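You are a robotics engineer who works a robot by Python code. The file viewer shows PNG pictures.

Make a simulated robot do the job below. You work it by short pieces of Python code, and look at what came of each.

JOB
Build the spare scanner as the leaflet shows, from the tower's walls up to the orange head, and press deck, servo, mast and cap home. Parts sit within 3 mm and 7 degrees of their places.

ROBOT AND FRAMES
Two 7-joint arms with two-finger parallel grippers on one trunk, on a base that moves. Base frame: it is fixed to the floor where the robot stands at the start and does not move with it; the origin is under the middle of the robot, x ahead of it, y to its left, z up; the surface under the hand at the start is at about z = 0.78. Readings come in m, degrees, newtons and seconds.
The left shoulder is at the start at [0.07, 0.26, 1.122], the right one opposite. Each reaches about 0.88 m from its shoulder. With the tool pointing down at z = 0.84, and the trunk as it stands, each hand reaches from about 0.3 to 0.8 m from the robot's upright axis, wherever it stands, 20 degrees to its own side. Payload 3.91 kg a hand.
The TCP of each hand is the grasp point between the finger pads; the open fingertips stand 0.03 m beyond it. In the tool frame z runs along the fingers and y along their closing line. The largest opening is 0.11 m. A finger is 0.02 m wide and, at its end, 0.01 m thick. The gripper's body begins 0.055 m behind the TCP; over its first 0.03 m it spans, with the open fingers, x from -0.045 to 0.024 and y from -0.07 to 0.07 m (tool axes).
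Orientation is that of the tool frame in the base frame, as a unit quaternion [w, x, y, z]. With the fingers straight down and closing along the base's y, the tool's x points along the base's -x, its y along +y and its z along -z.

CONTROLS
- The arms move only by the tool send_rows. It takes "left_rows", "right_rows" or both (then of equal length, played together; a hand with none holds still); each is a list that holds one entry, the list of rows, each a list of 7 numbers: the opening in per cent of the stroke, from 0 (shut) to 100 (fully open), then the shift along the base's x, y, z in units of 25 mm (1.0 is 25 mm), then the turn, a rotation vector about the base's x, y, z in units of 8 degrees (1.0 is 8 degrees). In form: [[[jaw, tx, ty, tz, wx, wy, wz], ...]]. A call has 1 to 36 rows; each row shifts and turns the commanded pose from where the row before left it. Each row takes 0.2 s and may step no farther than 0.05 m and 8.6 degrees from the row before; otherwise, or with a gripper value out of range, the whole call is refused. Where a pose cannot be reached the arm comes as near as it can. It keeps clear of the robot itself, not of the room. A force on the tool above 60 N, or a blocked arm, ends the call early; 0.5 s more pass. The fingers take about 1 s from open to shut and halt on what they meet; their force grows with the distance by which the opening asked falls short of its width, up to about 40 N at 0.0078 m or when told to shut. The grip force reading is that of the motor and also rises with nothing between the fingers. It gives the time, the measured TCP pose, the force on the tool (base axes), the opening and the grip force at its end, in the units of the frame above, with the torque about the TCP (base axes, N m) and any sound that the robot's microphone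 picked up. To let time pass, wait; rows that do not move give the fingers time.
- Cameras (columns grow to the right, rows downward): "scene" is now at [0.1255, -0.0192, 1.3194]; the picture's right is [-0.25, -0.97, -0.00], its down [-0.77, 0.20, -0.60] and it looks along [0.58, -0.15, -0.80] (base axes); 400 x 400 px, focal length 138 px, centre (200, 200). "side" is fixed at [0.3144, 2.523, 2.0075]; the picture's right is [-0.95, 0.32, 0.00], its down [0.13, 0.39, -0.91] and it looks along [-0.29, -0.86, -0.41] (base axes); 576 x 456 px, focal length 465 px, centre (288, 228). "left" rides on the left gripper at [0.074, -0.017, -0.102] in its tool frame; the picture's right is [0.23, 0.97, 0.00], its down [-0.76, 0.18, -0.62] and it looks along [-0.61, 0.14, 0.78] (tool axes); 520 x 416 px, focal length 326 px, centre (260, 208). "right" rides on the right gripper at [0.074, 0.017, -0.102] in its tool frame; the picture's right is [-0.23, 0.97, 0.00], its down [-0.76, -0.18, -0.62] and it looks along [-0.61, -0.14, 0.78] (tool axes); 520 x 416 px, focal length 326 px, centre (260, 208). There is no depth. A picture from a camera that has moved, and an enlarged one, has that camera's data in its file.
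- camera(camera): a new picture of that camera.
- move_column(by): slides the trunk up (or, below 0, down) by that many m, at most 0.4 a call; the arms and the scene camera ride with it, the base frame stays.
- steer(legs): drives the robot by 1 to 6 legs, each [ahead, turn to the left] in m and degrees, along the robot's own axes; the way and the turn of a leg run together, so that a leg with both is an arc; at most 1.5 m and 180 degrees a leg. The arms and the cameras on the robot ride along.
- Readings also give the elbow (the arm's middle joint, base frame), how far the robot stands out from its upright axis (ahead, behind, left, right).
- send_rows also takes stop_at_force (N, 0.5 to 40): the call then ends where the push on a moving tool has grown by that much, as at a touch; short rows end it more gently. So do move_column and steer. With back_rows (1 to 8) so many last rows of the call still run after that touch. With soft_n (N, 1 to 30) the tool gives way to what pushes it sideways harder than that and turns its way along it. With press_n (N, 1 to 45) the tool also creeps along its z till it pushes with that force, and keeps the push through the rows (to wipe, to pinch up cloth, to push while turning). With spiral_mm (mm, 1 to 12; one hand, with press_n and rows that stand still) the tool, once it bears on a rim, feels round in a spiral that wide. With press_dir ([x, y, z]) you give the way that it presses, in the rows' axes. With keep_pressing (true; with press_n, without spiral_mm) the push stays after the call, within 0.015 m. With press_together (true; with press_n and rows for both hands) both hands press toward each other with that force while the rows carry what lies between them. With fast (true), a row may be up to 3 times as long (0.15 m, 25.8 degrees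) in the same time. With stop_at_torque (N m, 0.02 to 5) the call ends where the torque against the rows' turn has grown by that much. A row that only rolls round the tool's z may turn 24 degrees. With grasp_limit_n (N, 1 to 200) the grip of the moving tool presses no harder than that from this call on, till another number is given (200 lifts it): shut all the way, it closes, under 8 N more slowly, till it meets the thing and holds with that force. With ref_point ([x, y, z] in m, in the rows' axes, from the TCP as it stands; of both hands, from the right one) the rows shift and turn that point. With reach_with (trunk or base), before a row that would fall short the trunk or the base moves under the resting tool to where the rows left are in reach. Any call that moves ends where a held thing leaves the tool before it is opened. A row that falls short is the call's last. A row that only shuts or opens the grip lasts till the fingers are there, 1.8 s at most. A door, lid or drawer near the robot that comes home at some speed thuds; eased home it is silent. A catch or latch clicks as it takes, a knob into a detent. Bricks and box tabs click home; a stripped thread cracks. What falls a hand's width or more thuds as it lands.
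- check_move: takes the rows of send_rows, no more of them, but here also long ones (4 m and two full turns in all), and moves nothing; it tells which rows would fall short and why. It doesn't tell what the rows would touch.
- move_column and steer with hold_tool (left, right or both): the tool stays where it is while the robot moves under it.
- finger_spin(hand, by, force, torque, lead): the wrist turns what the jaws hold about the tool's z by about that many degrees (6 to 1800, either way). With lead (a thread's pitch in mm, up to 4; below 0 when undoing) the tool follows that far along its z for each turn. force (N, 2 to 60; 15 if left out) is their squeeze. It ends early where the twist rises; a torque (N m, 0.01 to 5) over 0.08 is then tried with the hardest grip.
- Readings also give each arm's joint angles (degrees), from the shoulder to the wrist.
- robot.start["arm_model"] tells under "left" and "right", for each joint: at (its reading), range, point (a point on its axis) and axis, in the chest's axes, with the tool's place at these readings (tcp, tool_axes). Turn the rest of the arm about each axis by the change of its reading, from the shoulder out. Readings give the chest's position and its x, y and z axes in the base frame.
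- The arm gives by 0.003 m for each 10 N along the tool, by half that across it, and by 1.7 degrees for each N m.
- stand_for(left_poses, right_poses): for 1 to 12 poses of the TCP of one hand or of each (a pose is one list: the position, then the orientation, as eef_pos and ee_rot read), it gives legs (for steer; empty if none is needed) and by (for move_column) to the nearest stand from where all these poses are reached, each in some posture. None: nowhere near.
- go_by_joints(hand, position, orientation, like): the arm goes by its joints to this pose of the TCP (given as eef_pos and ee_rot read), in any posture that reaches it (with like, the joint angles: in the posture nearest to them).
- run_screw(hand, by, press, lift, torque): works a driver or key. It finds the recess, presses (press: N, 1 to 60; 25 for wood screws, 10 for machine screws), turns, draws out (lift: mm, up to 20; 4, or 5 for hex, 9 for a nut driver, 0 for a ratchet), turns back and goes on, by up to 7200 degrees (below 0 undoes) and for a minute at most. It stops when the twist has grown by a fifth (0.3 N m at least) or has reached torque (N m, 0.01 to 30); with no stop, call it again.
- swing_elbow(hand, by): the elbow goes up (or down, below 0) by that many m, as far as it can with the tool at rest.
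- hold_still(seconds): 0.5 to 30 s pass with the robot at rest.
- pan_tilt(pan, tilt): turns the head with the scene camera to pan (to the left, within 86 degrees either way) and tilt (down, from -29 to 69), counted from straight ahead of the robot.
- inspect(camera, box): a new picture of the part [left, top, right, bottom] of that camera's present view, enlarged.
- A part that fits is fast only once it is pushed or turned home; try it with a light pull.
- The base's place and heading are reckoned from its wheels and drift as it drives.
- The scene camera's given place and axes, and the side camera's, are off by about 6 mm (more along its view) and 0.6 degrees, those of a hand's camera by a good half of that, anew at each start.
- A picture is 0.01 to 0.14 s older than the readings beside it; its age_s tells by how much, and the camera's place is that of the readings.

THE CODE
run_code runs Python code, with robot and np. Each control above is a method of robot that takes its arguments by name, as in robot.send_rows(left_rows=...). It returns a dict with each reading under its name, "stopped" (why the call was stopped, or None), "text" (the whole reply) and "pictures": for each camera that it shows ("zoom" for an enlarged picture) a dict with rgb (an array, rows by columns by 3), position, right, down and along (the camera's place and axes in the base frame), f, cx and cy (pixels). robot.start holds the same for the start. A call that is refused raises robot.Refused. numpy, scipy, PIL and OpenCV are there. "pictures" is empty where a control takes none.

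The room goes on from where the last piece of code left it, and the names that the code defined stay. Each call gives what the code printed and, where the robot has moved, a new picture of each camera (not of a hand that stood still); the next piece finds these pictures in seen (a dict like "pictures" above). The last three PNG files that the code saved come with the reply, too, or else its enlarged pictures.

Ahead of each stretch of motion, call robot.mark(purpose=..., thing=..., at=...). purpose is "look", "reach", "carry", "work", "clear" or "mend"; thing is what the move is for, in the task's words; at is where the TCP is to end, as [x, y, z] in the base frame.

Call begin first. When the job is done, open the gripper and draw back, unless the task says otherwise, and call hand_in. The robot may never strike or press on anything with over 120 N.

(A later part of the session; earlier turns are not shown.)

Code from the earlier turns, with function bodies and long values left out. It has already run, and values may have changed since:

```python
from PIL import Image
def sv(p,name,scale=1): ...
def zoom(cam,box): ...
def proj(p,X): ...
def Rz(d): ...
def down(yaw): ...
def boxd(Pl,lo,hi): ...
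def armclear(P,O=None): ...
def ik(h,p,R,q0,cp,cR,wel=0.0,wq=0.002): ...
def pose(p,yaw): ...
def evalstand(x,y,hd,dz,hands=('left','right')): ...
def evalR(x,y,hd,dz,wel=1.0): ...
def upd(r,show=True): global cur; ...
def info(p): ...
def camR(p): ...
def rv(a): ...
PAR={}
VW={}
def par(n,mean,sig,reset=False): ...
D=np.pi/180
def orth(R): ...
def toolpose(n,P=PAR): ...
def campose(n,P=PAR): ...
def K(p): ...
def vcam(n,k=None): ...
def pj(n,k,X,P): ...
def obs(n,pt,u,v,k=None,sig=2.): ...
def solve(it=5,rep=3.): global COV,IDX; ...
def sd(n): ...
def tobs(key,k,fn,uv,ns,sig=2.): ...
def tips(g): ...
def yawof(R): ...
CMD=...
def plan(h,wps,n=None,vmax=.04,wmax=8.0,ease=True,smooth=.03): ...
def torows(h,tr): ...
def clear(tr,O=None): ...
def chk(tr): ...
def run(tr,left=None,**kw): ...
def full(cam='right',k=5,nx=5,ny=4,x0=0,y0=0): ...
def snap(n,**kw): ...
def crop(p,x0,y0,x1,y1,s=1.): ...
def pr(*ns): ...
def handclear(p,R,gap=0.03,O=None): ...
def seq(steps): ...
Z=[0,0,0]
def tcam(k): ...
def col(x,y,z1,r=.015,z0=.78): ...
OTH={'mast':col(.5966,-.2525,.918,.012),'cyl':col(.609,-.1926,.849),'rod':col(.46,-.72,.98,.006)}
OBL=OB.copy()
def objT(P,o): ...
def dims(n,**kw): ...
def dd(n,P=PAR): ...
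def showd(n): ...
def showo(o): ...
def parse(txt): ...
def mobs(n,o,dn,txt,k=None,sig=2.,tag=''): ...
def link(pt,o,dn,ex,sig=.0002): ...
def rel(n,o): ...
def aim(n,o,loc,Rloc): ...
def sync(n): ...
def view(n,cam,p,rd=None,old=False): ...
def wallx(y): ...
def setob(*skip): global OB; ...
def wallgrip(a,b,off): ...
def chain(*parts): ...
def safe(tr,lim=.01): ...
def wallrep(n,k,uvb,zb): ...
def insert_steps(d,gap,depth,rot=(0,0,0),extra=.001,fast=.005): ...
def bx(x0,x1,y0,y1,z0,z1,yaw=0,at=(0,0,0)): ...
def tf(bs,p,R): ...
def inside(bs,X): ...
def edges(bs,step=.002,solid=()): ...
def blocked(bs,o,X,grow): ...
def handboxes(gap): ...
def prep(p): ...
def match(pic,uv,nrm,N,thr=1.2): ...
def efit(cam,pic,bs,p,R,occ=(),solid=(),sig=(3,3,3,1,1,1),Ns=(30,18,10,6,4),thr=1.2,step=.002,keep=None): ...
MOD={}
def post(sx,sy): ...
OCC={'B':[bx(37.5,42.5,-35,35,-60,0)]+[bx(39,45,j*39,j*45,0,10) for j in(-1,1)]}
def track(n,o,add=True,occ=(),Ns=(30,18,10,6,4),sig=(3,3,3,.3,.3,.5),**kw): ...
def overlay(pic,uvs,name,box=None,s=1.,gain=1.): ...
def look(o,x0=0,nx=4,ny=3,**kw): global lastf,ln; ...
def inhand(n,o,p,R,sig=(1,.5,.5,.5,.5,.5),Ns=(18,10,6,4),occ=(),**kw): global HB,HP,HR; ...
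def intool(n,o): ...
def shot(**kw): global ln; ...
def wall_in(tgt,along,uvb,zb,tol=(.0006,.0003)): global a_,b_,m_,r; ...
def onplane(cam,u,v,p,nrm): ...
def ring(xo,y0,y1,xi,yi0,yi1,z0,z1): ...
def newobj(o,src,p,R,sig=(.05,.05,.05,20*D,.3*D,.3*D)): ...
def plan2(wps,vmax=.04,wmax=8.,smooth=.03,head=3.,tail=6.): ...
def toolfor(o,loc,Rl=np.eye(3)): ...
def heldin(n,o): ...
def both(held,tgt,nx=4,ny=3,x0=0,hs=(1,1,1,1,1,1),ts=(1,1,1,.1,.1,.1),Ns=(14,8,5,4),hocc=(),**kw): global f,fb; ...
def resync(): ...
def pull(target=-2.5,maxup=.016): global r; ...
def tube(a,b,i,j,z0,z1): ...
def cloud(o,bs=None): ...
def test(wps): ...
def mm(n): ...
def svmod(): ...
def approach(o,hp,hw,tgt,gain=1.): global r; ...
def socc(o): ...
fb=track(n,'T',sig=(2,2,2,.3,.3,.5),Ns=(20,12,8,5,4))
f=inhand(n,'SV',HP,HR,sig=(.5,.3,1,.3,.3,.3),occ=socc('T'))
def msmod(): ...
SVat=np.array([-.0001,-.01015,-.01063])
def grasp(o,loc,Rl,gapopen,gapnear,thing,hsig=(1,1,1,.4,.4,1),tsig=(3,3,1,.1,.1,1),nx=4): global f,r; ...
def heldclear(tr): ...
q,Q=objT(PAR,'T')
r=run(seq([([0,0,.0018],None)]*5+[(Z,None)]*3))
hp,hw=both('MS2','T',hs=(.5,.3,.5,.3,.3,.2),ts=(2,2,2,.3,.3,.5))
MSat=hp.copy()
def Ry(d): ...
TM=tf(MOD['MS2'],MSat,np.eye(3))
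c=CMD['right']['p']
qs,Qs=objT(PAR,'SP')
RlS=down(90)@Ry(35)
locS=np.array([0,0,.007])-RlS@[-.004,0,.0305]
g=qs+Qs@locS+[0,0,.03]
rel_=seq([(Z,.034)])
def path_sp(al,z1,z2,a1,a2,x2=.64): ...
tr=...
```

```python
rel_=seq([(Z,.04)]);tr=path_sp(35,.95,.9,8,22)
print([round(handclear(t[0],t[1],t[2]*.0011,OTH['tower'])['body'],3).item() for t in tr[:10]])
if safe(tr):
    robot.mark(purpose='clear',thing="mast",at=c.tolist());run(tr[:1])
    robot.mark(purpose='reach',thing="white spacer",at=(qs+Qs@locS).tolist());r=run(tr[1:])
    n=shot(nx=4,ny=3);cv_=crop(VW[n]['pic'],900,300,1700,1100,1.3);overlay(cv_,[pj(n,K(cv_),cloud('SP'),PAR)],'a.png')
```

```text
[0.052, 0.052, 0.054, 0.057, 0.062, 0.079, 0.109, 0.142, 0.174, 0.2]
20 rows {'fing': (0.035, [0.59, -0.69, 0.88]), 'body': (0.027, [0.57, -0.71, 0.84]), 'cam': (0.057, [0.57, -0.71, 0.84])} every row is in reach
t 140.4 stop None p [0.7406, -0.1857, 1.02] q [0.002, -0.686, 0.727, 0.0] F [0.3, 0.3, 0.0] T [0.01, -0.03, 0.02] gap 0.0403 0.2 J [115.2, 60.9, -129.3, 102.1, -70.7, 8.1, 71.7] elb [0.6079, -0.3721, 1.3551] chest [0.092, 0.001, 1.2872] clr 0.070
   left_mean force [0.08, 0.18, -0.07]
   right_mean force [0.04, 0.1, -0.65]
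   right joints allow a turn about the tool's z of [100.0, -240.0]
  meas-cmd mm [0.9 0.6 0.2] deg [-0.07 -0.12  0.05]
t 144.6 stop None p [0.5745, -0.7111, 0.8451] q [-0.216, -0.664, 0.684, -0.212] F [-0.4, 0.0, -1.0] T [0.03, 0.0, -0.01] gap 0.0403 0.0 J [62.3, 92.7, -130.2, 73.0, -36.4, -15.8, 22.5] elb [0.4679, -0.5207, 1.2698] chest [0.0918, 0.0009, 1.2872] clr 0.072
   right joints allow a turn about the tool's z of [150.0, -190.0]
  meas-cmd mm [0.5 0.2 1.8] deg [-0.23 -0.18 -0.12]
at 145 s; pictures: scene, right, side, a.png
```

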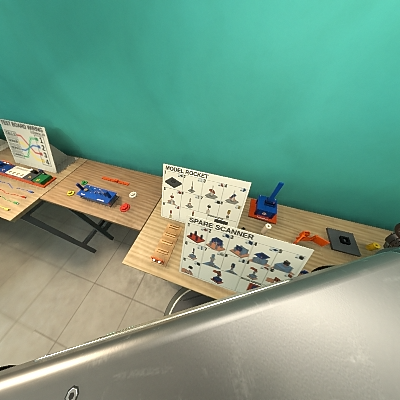

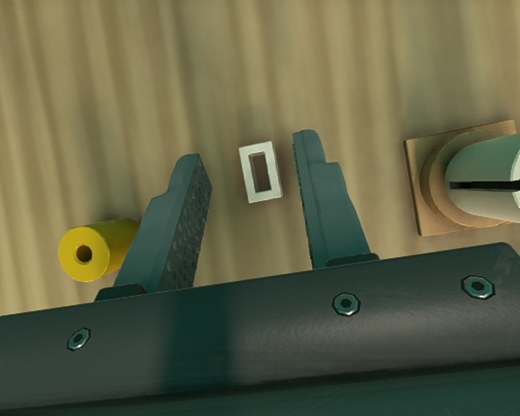

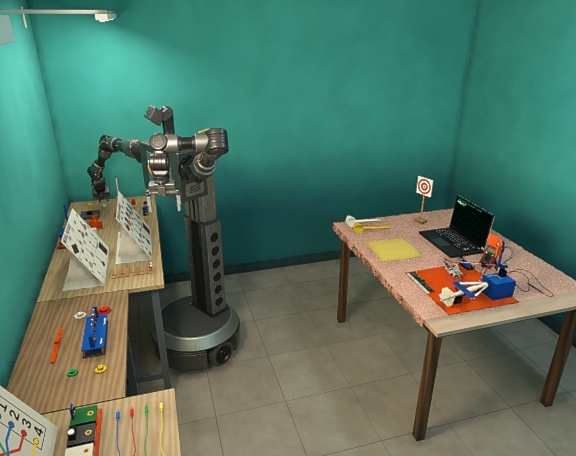

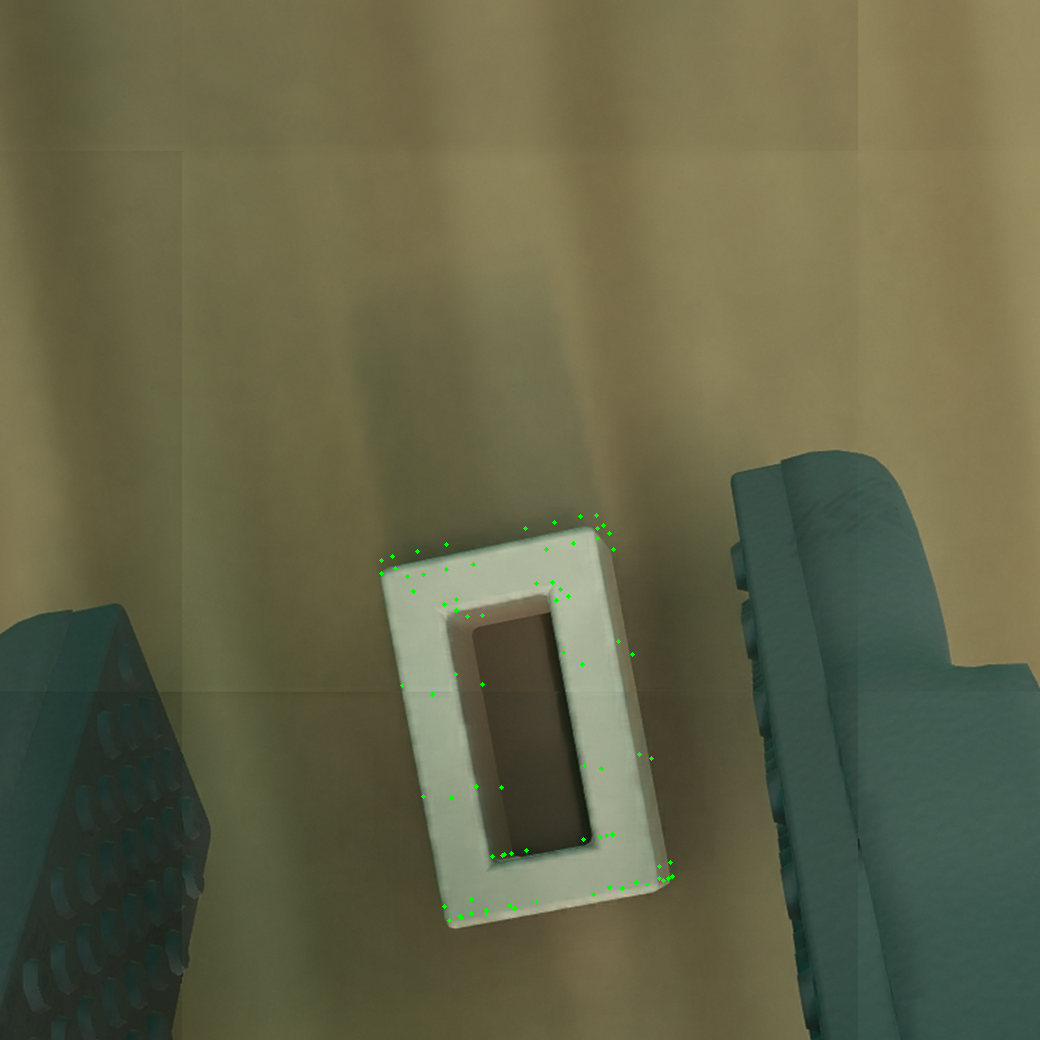

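```python
dims('dP',a=(8.9,.2),b=(14.9,.2),h=(12,5),i=(4.5,1),j=(10.5,1))
mobs(ln,'SP','dP','a,-b,h:381,570;-a,-b,h:594,526;-a,b,h:657,891;a,b,h:449,930;i,-j,h:448,616;-i,-j,h:549,594;-i,j,h:593,845;i,j,h:494,865;i,-j,0:472,628',K(cv_))
solve();showo('SP');showd('dP');sync(ln);d=mm('dP');MOD['SP']=tube(d['a'],d['b'],d['i'],d['j'],0,d['h'])
ok=grasp('SP',locS+[0,0,.0015],RlS,.034,.024,'white spacer',hsig=(1,1,1,.3,.3,.5),tsig=(3,3,.5,.1,.1,1))
overlay(VW[ln]['pic'],[f['uv']],'a.png',(950,550,1600,1200),1,1.1)
```

```text
right mount mm [ 4.65 -2.69  5.21] deg [-0.18 -0.04 -0.23] sd [0.03 0.03 0.03 0.01 0.01 0.01]
SP [ 0.5736 -0.725   0.7791] yaw,tilt [-1.73 -0.   -0.  ] sd [0.46 0.53 0.44 0.23 0.05 0.05]
dP {'a': (8.82, 0.08), 'b': (14.93, 0.1), 'h': (13.4, 0.58), 'i': (4.21, 0.08), 'j': (10.32, 0.09)}
shift mm [  0.03   0.43 -29.66] turn [ 0.21  0.16 -0.01]
t 145.7 stop None p [0.5741, -0.71, 0.8155] q [-0.216, -0.664, 0.684, -0.212] F [0.3, 0.1, -0.5] T [0.06, -0.02, 0.0] gap 0.035 0.0 J [56.9, 86.7, -134.4, 69.2, -30.1, -12.5, 28.9] elb [0.4903, -0.5058, 1.2436] chest [0.0917, 0.0009, 1.2872] clr 0.073
   right joints allow a turn about the tool's z of [140.0, -200.0]
  meas-cmd mm [0.  0.8 0.6] deg [-0.23 -0.17  0.09]
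  efit vis 84 ok 81 good 80 rms 1.17 shift [ 0.38 -0.36  0.15] [-0.   -0.    0.29]
right mount mm [ 4.66 -2.69  5.21] deg [-0.18 -0.04 -0.23] sd [0.03 0.03 0.03 0.01 0.01 0.01]
  view r51 reading error mm [ 0.2  -0.19  0.3 ]
  tcp in part [-0.3603 15.1022 35.6249]
t 147.1 stop None p [0.5737, -0.7103, 0.8168] q [-0.216, -0.664, 0.684, -0.212] F [0.0, 1.4, 0.0] T [-0.01, 0.01, 0.0] gap 0.0167 39.9 J [56.9, 86.8, -134.3, 69.2, -30.2, -12.5, 28.7] elb [0.492, -0.5071, 1.2436] chest [0.0919, 0.0009, 1.2872] clr 0.073
   left_mean force [-0.16, 0.14, -0.28]
   right_mean force [0.04, 0.27, 0.17]
   right joints allow a turn about the tool's z of [140.0, -200.0]
  meas-cmd mm [-0.5 -0.2  1.9] deg [-0.03  0.05  0.09]
  efit vis 51 ok 49 good 47 rms 1.13 shift [-0.41 -0.18  0.01] [-0.05 -0.01  0.14]
  in hand [-8.6038 -0.0981 37.8306] [[-0.0033, -0.8171, 0.5765], [-1.0, 0.0017, -0.0034], [0.0018, -0.5765, -0.8171]]
at 147 s; pictures: scene, right, side, a.png
```

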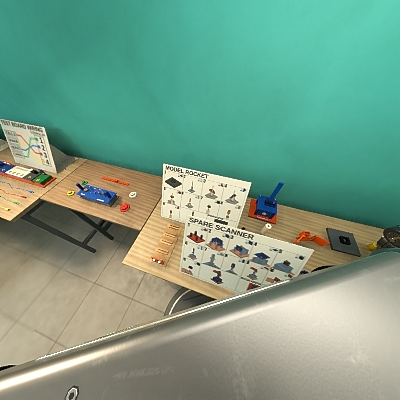

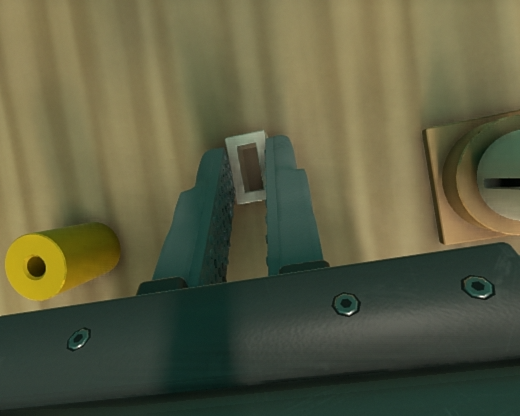

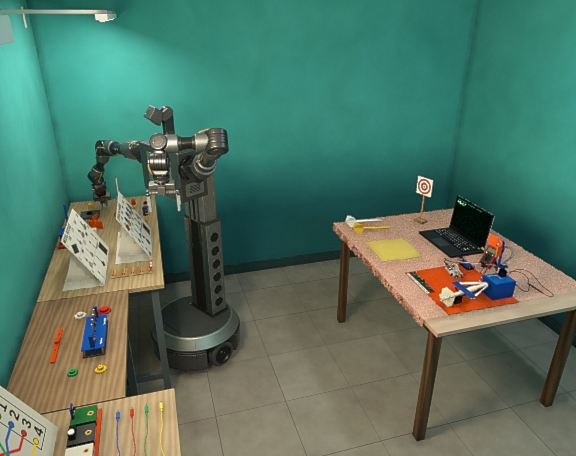

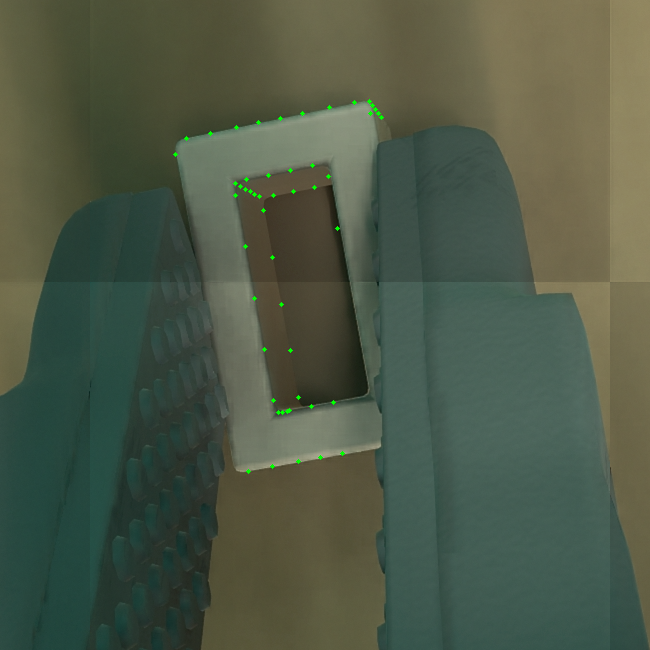

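```python
HR=HR@Rz(180);HB=tf(MOD['SP'],HP,HR)
c=CMD['right']['p'];HELD=([-.022,-.01,.018],[.012,.01,.047]);setob()
TOP=MSat+[0,0,.139];tg,Rg=toolfor('T',TOP+[0,0,.009]);print(tg)
tr=plan2([(c+[0,0,.055],None,None),([.64,-.62,.885],down(110)@Ry(35),None),([.70,-.48,.91],down(178)@Ry(35),None),([.735,-.34,.98],down(235)@Ry(35),None),([.737,-.27,1.085],Rg,None),(tg+[0,0,.025],None,None),(tg,None,None)],tail=5,smooth=.02)
safe(tr);print(heldclear(tr))
dn=[(tg-[0,0,z],Rg,0) for z in(.04,.08,.11,.137)];print(robot.check_move(right_rows=torows('right',tr[1::2]+[tr[-1]]+dn))['text'])
for t in dn:print(handclear(t[0],t[1],.018,OTH['tower']),handclear(t[0],t[1],.018,np.vstack([OBL,OTH['room']])))
```

```text
[ 0.7389 -0.1991  1.068 ]
30 rows {'fing': (0.014, [0.74, -0.2, 1.07]), 'body': (0.02, [0.57, -0.71, 0.82]), 'cam': (0.056, [0.57, -0.71, 0.82]), 'held': (0.0, [0.74, -0.2, 1.07])} every row is in reach
[0.043, 0.046, 0.047, 0.026, 0.027, 0.031, 0.034, 0.037, 0.039, 0.042, 0.045, 0.048, 0.052, 0.062, 0.072, 0.08, 0.089, 0.092, 0.089, 0.087, 0.086, 0.089, 0.078, 0.06, 0.048, 0.034, 0.021, 0.008, 0.0, 0.0]
every row is in reach
{'fing': np.float64(0.0), 'body': np.float64(0.061726335800869475), 'cam': np.float64(0.0965933665132945)} {'fing': np.float64(0.08929473347174627), 'body': np.float64(0.04525007383475588), 'cam': np.float64(0.07405239594188978)}
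{'fing': np.float64(0.0), 'body': np.float64(0.028985023823242993), 'cam': np.float64(0.06198502382324299)} {'fing': np.float64(0.08929473347174627), 'body': np.float64(0.04525007383475588), 'cam': np.float64(0.07405239594188978)}
{'fing': np.float64(0.0), 'body': np.float64(0.015572730594172503), 'cam': np.float64(0.03742903984002306)} {'fing': np.float64(0.08929473347174627), 'body': np.float64(0.04525007383475588), 'cam': np.float64(0.07405239594188978)}
{'fing': np.float64(0.0), 'body': np.float64(0.015115595467001704), 'cam': np.float64(0.015328654255125126)} {'fing': np.float64(0.08931637168243362), 'body': np.float64(0.045253242714619335), 'cam': np.float64(0.07400861146014515)}
at 147 s; pictures: scene, side
```

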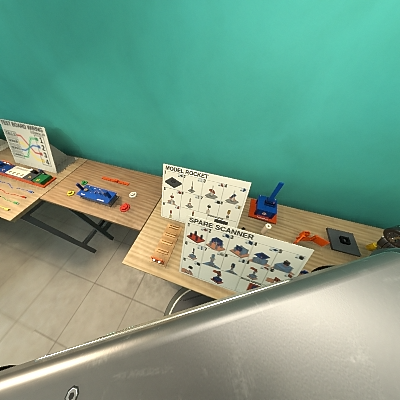

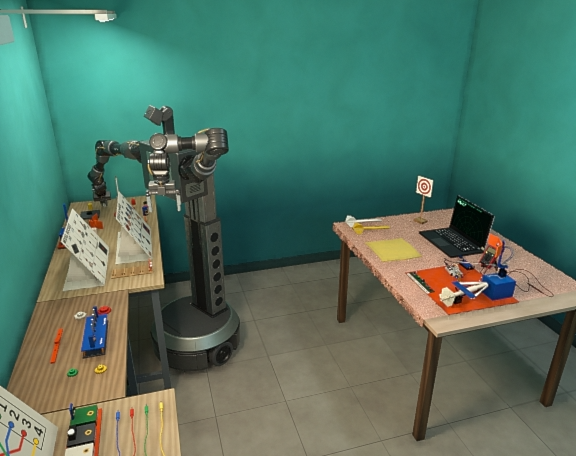

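```python
robot.mark(purpose='carry',thing="white spacer",at=tg.tolist());r=run(tr)
hp,hw=both('SP','T',hs=(.5,.3,.3,.2,.2,.3),ts=(2,2,2,.3,.3,.5),Ns=(20,12,8,5,4));print(TOP*1e3)
q,Q=objT(PAR,'T');topc=np.array([q+Q@(TOP+[i*.004,j*.01,0]) for i in(-1,1) for j in(-1,1)])
overlay(VW[ln]['pic'],[f['uv'],fb['uv'],proj(vcam(ln),topc)],'a.png',(850,450,1750,1248),1.4,1.1)
```

```text
t 153.5 stop None p [0.7386, -0.2007, 1.0656] q [-0.204, 0.691, 0.658, 0.219] F [-0.3, -0.3, -0.3] T [0.0, -0.02, -0.02] gap 0.0167 40.7 J [62.7, 83.7, -58.1, 101.0, -67.6, 19.9, -126.2] elb [0.5253, -0.4801, 1.2725] chest [0.0919, 0.001, 1.2867] clr 0.073
   right joints allow a turn about the tool's z of [300.0, -40.0]
  meas-cmd mm [-0.3 -1.6 -2.4] deg [-0.26 -0.41  0.37]
  efit vis 52 ok 49 good 48 rms 1.32 shift [-0.16 -0.03  0.01] [-0.02 -0.    0.05]
  in hand [-8.76   -0.131  37.8385] [[0.0025, 0.8171, 0.5766], [1.0, -0.0008, -0.0033], [-0.0022, 0.5766, -0.8171]]
  efit vis 72 ok 71 good 71 rms 0.21 shift [ 0.43 -0.67 -0.26] [0.08 0.01 0.04]
right mount mm [ 4.65 -2.69  5.21] deg [-0.18 -0.04 -0.23] sd [0.03 0.03 0.03 0.01 0.01 0.01]
  held part at mm [ -0.01  -0.94 174.2 ] deg [-0.3  -0.39  0.25]
[  0.0729  -0.0183 167.5302]
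at 154 s; pictures: scene, right, side, a.png
```

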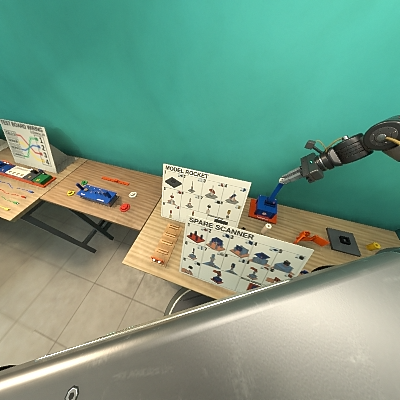

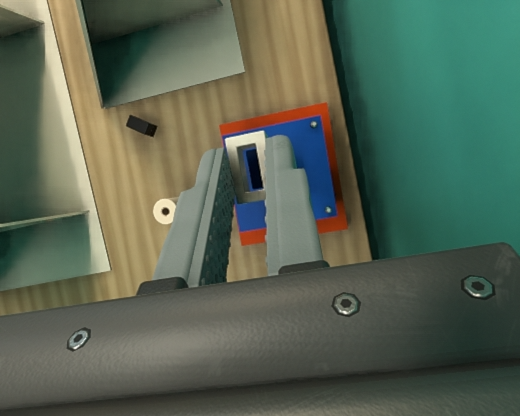

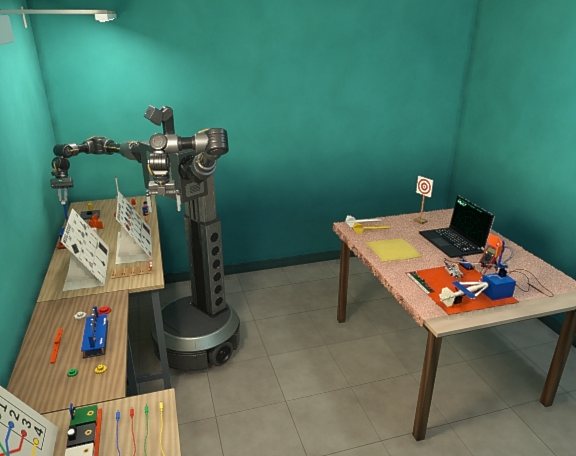

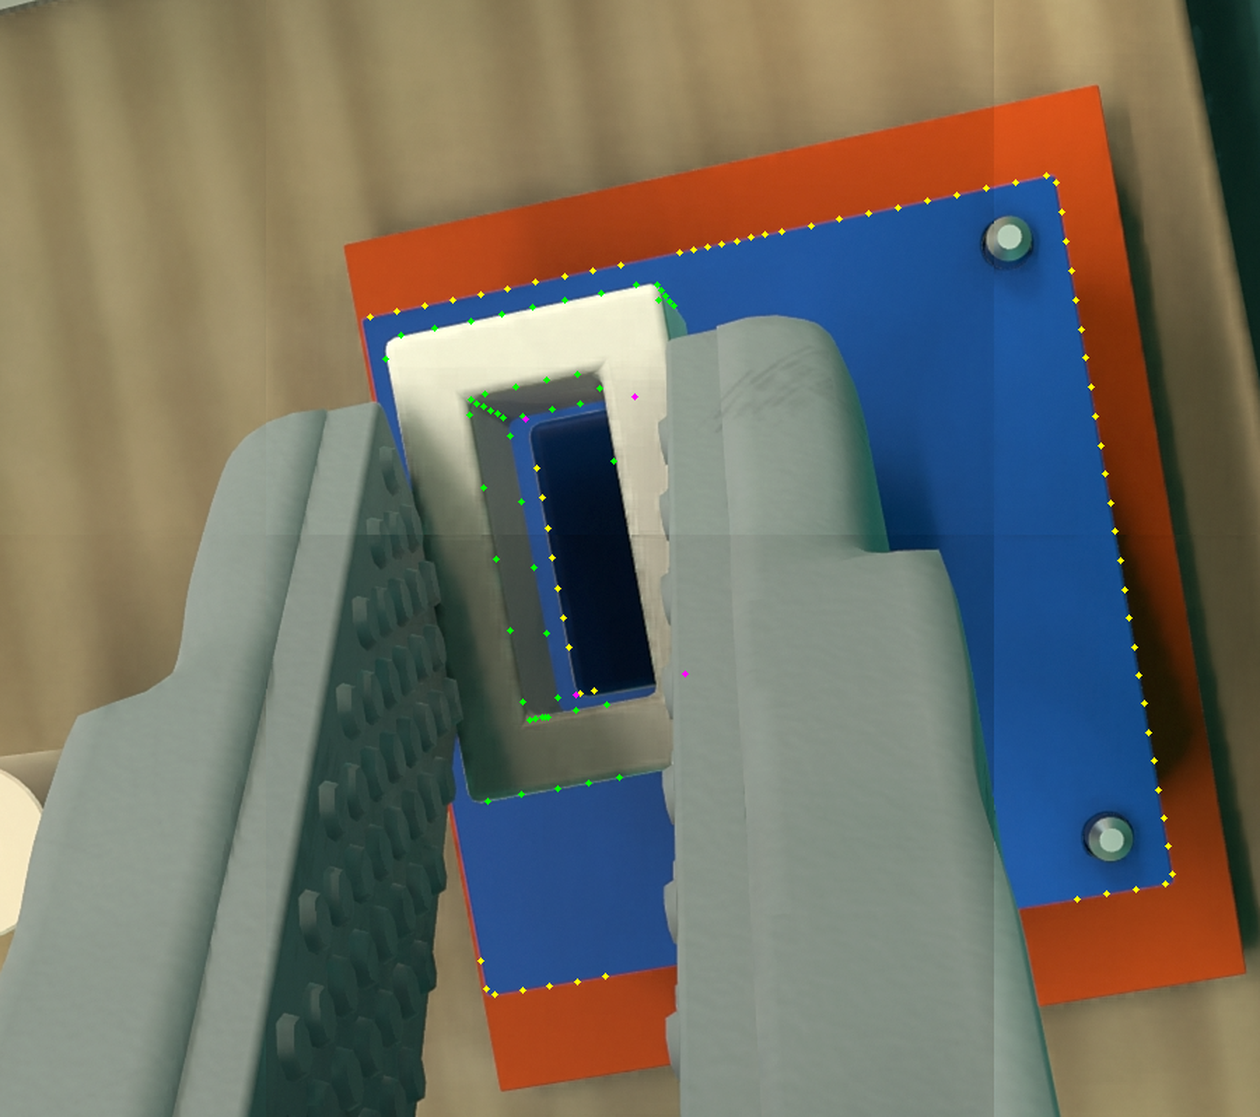

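```python
CAP53=VW[ln]['pic'];n53=ln
approach('T',hp,hw,TOP+[0,-.0001,.0018],gain=.8)
hp,hw=both('SP','T',hs=(.2,.2,.1,.1,.1,.2),ts=(2,2,2,.3,.3,.5))
overlay(VW[ln]['pic'],[],'a.png',(1100,620,1400,1050),2,1.2)
```

```text
t 154.3 stop None p [0.738, -0.2003, 1.0623] q [-0.21, 0.692, 0.656, 0.217] F [0.4, -0.7, -0.4] T [-0.01, 0.02, 0.0] gap 0.0167 39.6 J [62.3, 83.5, -58.4, 100.3, -67.2, 20.5, -126.6] elb [0.5255, -0.4801, 1.2697] chest [0.0919, 0.0009, 1.2867] clr 0.071
   right joints allow a turn about the tool's z of [300.0, -40.0]
  meas-cmd mm [-1.  -1.   1.4] deg [0.13 0.35 0.23]
  efit vis 52 ok 48 good 47 rms 1.41 shift [-0.01 -0.01  0.  ] [-0.01 -0.    0.02]
  in hand [-8.7663 -0.1376 37.8421] [[0.0022, 0.817, 0.5766], [1.0, -0.0004, -0.0031], [-0.0023, 0.5766, -0.817]]
  efit vis 56 ok 56 good 56 rms 0.23 shift [-0.37 -0.46  0.14] [ 0.01 -0.   -0.02]
right mount mm [ 4.65 -2.69  5.21] deg [-0.18 -0.04 -0.23] sd [0.03 0.03 0.03 0.01 0.01 0.01]
  held part at mm [ -0.34  -1.1  170.29] deg [0.04 0.28 0.22]
at 154 s; pictures: scene, right, side, a.png
```

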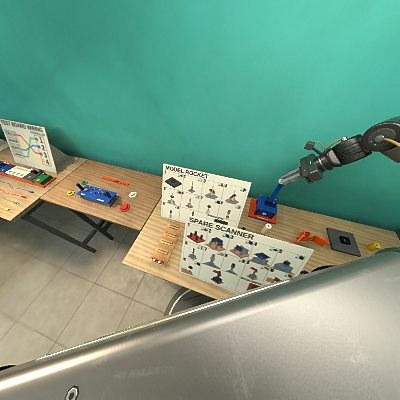

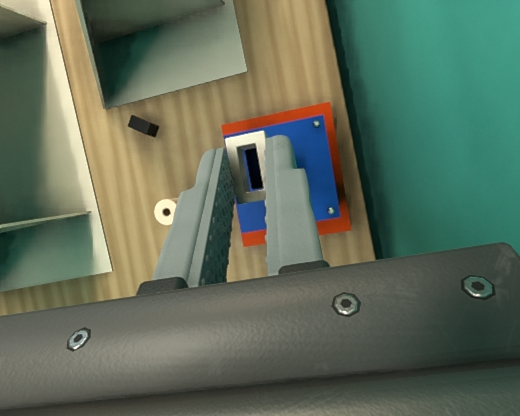

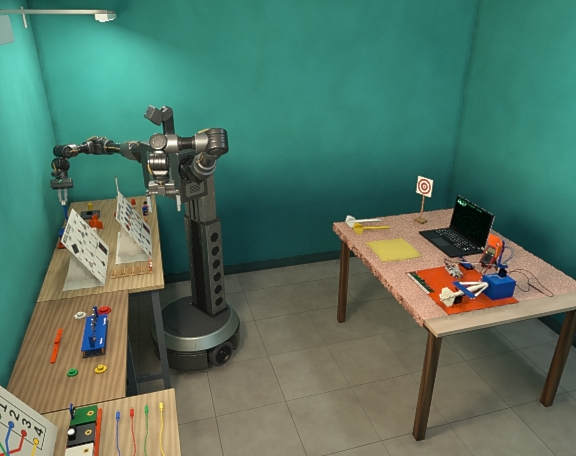

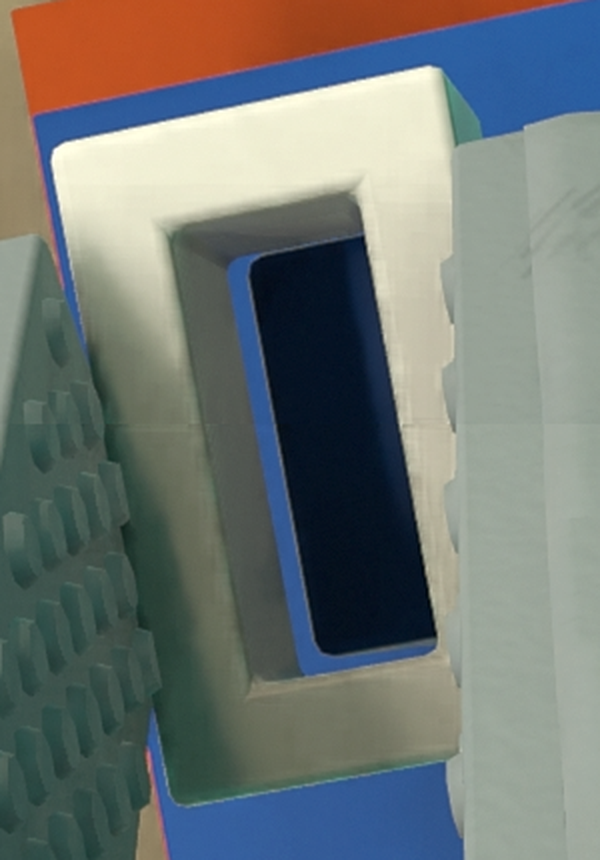

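```python
q,Q=objT(PAR,'T')
tr=seq([(Q@[.00035,.0008,-.0005],None),([0,0,-.0006],None)]+[([0,0,-.0012],None)]*4+[([0,0,-.003],None)]+[([0,0,-.005],None)]*3)
robot.mark(purpose='carry',thing="white spacer",at=(tg-[0,0,.135]).tolist());r=run(tr,stop_at_force=4)
hp,hw=both('SP','T',hs=(.5,.3,.3,1,1,.3),ts=(2,2,2,.3,.3,.5))
overlay(VW[ln]['pic'],[f['uv']],'a.png',(1100,620,1400,1050),1.6,1.2)
```

```text
t 156.2 stop stopped in row 7 (right hand): the force on the tool changed by as much as was asked; the commanded pose now lies on the row's line, as far along as the tool got p [0.7395, -0.199, 1.0594] q [-0.211, 0.691, 0.656, 0.216] F [-0.2, -0.9, -0.3] T [-0.04, -0.02, -0.02] gap 0.0167 40.0 J [61.8, 83.3, -58.5, 100.1, -66.8, 20.2, -126.7] elb [0.5275, -0.4788, 1.2686] chest [0.092, 0.0009, 1.2867] clr 0.071
   right joints allow a turn about the tool's z of [300.0, -40.0]
   stopped in row 7 (right hand) the force on the tool changed by as much as was asked; the commanded pose now lies on the row's line, as far along as the tool got
  meas-cmd mm [ 0.3  0.4 21.5] deg [0.04 0.13 0.16]
  STOPPED, command reset
  efit vis 51 ok 47 good 44 rms 1.21 shift [-0.04 -0.05  0.01] [-0.15 -0.16  0.04]
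  in hand [-8.8065 -0.1899 37.8526] [[0.0015, 0.8155, 0.5788], [1.0, 0.0016, -0.005], [-0.005, 0.5788, -0.8154]]
  efit vis 55 ok 55 good 55 rms 0.26 shift [-0.61  0.15  1.2 ] [0.   0.   0.06]
right mount mm [ 4.65 -2.69  5.21] deg [-0.18 -0.04 -0.23] sd [0.03 0.03 0.03 0.01 0.01 0.01]
  held part at mm [  0.48  -0.24 166.96] deg [-0.16  0.28  0.14]
at 156 s; pictures: scene, right, side, a.png
```

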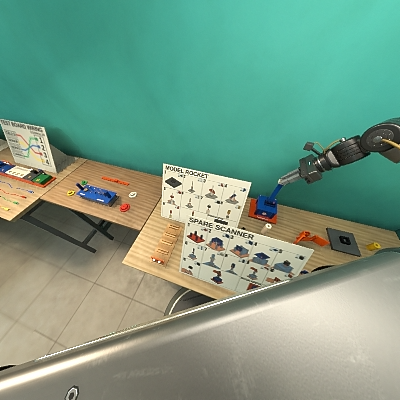

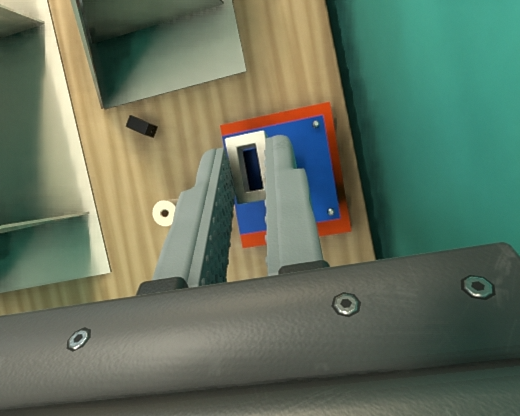

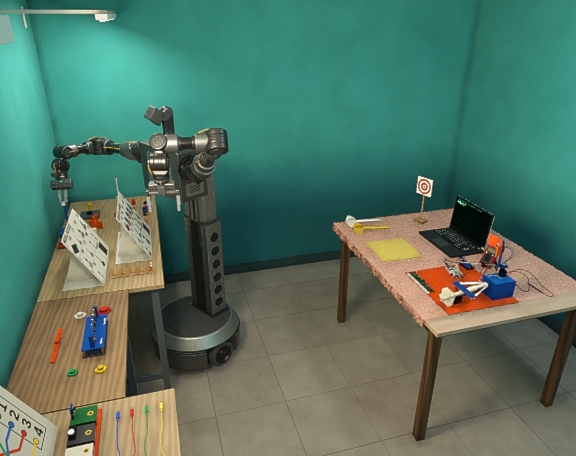

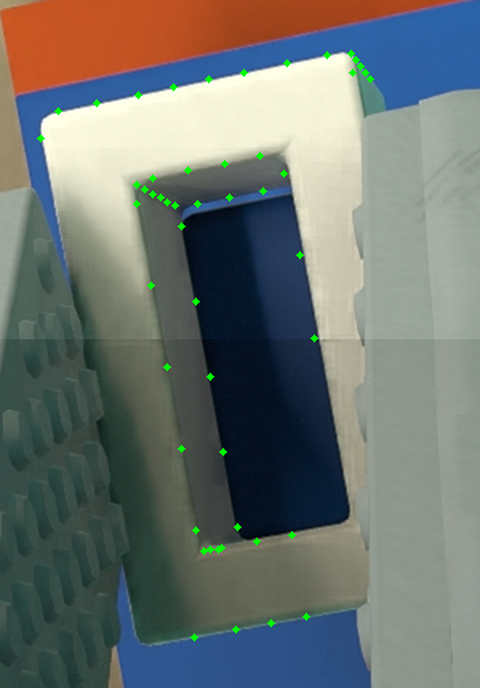

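```python
tr=seq([(Q@[-.0005,-.00015,0],None),(Q@[-.0002,0,-.0004],None),(Q@[-.0002,0,-.0005],None),([0,0,-.0006],None),([0,0,-.001],None),(Q@[.0002,0,-.0015],None),([0,0,-.003],None)]+[([0,0,-.005],None)]*3)
robot.mark(purpose='mend',thing="white spacer",at=tr[-1][0].tolist());r=run(tr,stop_at_force=5)
n=shot(nx=4,ny=3);fb=track(n,'T',sig=(2,2,2,.3,.3,.5),Ns=(20,12,8,5,4));solve(3);sync(n);hp,hw=heldin(n,'T')
overlay(VW[ln]['pic'],[],'a.png',(1050,570,1450,1100),1.3,1.2)
```

```text
t 158.7 stop None p [0.7386, -0.1984, 1.0376] q [-0.21, 0.692, 0.656, 0.217] F [0.2, -0.3, 0.2] T [0.01, -0.02, -0.01] gap 0.0167 39.9 J [59.0, 83.2, -59.8, 99.7, -63.0, 19.5, -127.6] elb [0.5272, -0.4783, 1.2651] chest [0.092, 0.001, 1.2867] clr 0.071
   right joints allow a turn about the tool's z of [300.0, -40.0]
  meas-cmd mm [-0.5  1.1  1. ] deg [ 0.04 -0.11 -0.  ]
  efit vis 95 ok 94 good 94 rms 0.42 shift [0.17 0.57 0.05] [0.15 0.01 0.02]
right mount mm [ 4.65 -2.69  5.21] deg [-0.18 -0.04 -0.23] sd [0.03 0.03 0.03 0.01 0.01 0.01]
  held part at mm [ -0.11  -0.02 144.91] deg [-0.28  0.21  0.08]
at 159 s; pictures: scene, right, side, a.png
```

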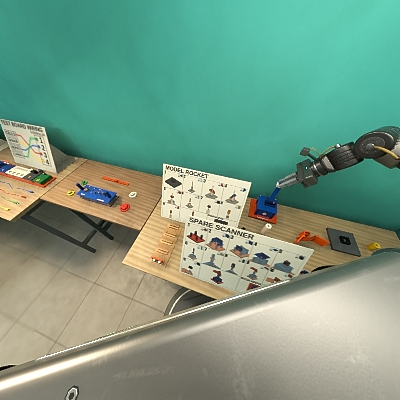

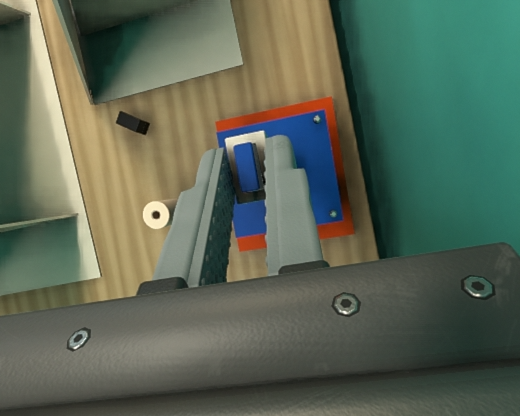

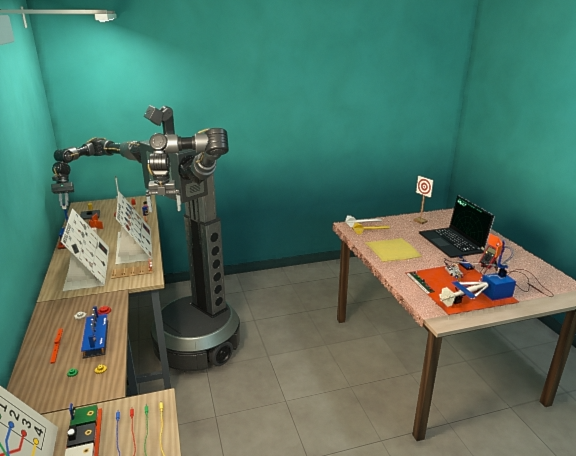

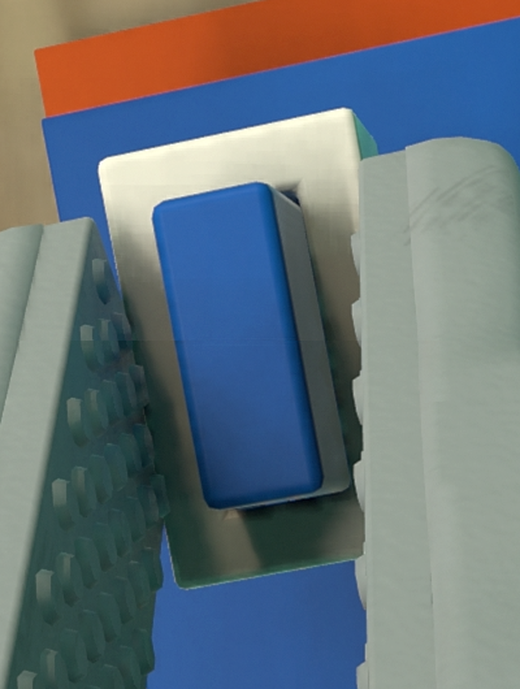

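```python
q,Q=objT(PAR,'T');zz=-Q[:,2]
tr=seq([(zz*.0097,None)]*10+[(zz*.003,None),(zz*.002,None)]+[(zz*.001,None)]*3)
robot.mark(purpose='carry',thing="white spacer",at=(tr[-1][0]+[0,0,.001]).tolist());r=run(tr,stop_at_force=4)
n=shot(nx=5,ny=4);fb=track(n,'T',sig=(2,2,2,.3,.3,.5),Ns=(20,12,8,5,4),keep=lambda X:X[:,2]<.08);solve(3);sync(n);hp,hw=heldin(n,'T')
sv(zoom('scene',[245,160,315,230]),'a.png',2)
```

```text
t 164.1 stop stopped in row 15 (right hand): the force on the tool changed by as much as was asked; the commanded pose now lies on the row's line, as far along as the tool got p [0.7394, -0.1979, 0.9352] q [-0.209, 0.693, 0.655, 0.218] F [-1.2, -0.1, -0.2] T [0.01, -0.01, 0.0] gap 0.0167 39.6 J [47.7, 79.1, -65.2, 93.3, -48.8, 17.1, -133.8] elb [0.5324, -0.4681, 1.2284] chest [0.0916, 0.001, 1.2867] clr 0.039
   right joints allow a turn about the tool's z of [310.0, -40.0]
   stopped in row 15 (right hand) the force on the tool changed by as much as was asked; the commanded pose now lies on the row's line, as far along as the tool got
  meas-cmd mm [-0.   1.4  3.6] deg [ 0.12 -0.15 -0.15]
  STOPPED, command reset
  efit vis 92 ok 91 good 90 rms 0.90 shift [0.05 0.45 0.04] [ 0.13 -0.18 -0.09]
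right mount mm [ 4.66 -2.69  5.21] deg [-0.19 -0.04 -0.23] sd [0.03 0.03 0.03 0.01 0.01 0.01]
  held part at mm [ 0.25 -0.01 43.55] deg [-0.33  0.27  0.01]
at 164 s; pictures: scene, right, side, a.png
```

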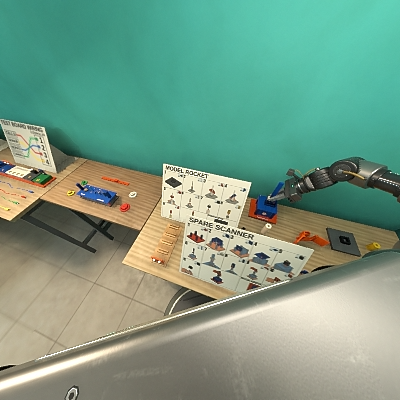

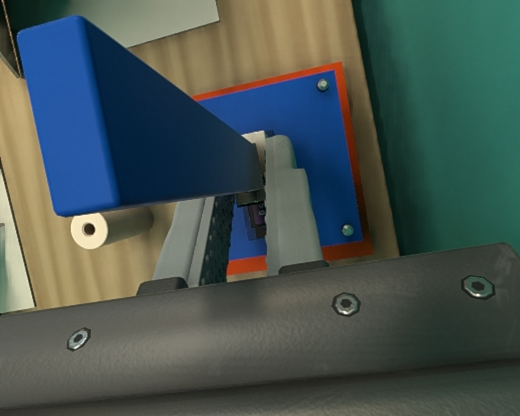

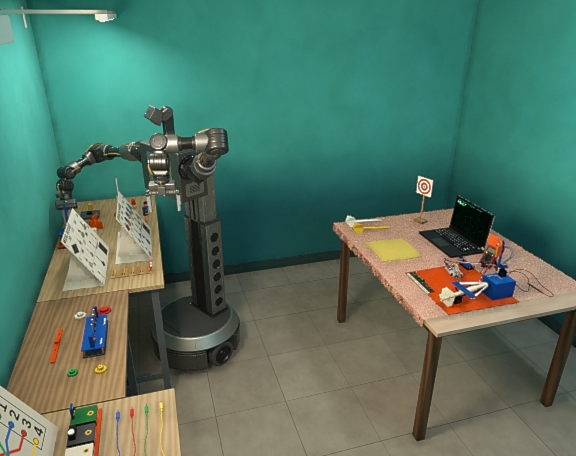

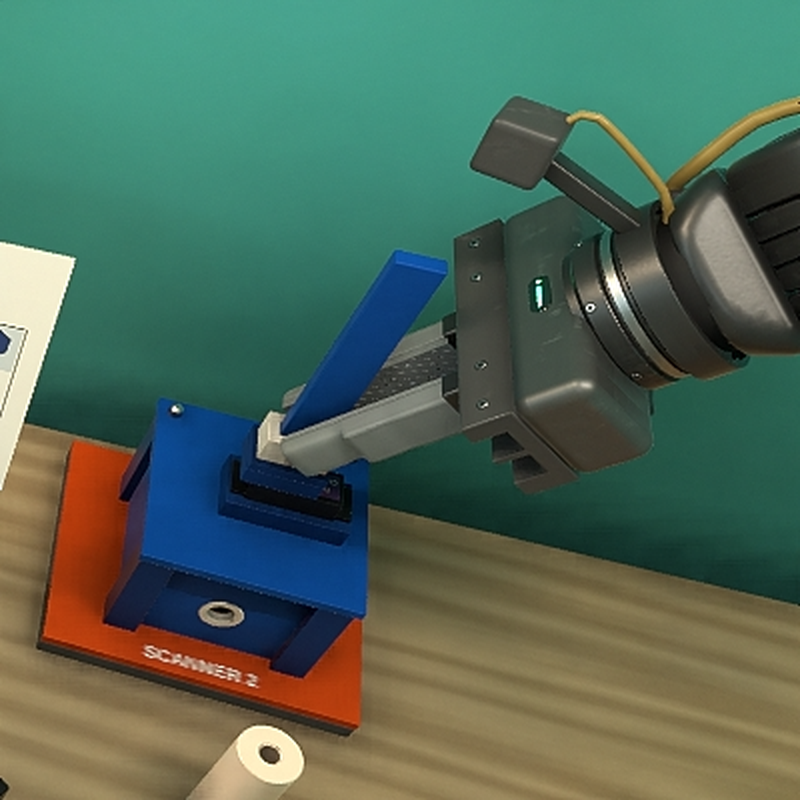

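```python
TSP=tf(MOD['SP'],MSat+[0,0,.013],np.eye(3));MOD['T']+=TSP;OCC['B']+=TSP;OTH['tower']=cloud('T')
HELD=None;HB=[];setob('tower','sleeve')
OTH['fins']=np.array([[x,y,.82] for x in np.linspace(.28,.46,12) for y in np.linspace(-.39,-.34,4)]);setob('tower','sleeve')
c=CMD['right']['p'];qs,Qs=objT(PAR,'SL');g=qs+[0,0,.0608+.033+.012]
rel_=seq([(Z,.04)])
tr=chain(lambda:rel_,lambda:plan2([(c+[-.004,-.075,.025],None,None),([.71,-.38,.95],down(255)@Ry(22),None),([.56,-.48,.925],down(230)@Ry(5),None),([.42,-.5,.915],down(212),None),(g+[0,0,.025],Qs@down(270),None),(g,None,None)],tail=4,smooth=.02))
print([round(min(list(handclear(t[0],t[1],t[2]*.0011,OTH['tower']).values())[1:]),3).item() for t in tr[:8]])
if safe(tr):
    robot.mark(purpose='clear',thing="white spacer",at=c.tolist());run(tr[:1])
    robot.mark(purpose='reach',thing="blue camera sleeve",at=(qs+[0,0,.078]).tolist());r=run(tr[1:])
    n=shot(nx=4,ny=3);cv_=crop(VW[n]['pic'],950,250,1650,1000,1.3);overlay(cv_,[],'a.png',gain=1.3)
    sv(zoom('scene',[245,175,295,225]),'b.png',1.6)
```

```text
[0.015, 0.023, 0.043, 0.071, 0.091, 0.109, 0.13, 0.149]
21 rows {'fing': (0.063, [0.31, -0.48, 0.88]), 'body': (0.044, [0.74, -0.2, 0.94]), 'cam': (0.073, [0.74, -0.22, 0.94])} every row is in reach
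t 164.8 stop None p [0.7395, -0.198, 0.935] q [-0.209, 0.692, 0.656, 0.217] F [0.0, -0.2, -0.3] T [-0.03, 0.0, 0.01] gap 0.0396 0.0 J [47.7, 79.1, -65.2, 93.4, -48.8, 17.1, -133.8] elb [0.5324, -0.4681, 1.2284] chest [0.0918, 0.001, 1.2867] clr 0.071
   left_mean force [0.08, -0.02, 0.31]
   right_mean force [-0.02, -0.13, 0.18]
   right joints allow a turn about the tool's z of [310.0, -40.0]
  meas-cmd mm [-0.3  1.3 -0.2] deg [ 0.06 -0.15  0.11]
t 169.3 stop None p [0.3085, -0.4788, 0.8847] q [0.005, 0.974, 0.224, 0.003] F [-0.1, 0.3, -0.4] T [0.0, 0.02, -0.02] gap 0.0396 0.1 J [53.7, 121.8, -145.8, 129.3, -1.8, -21.6, -111.3] elb [0.306, -0.5593, 1.376] chest [0.0926, -0.0001, 1.2867] clr 0.174
   right joints allow a turn about the tool's z of [280.0, -60.0]
  meas-cmd mm [-1.5  0.1 -0.1] deg [-0.48 -0.46 -0.05]
at 169 s; pictures: scene, right, side, a.png, b.png
```

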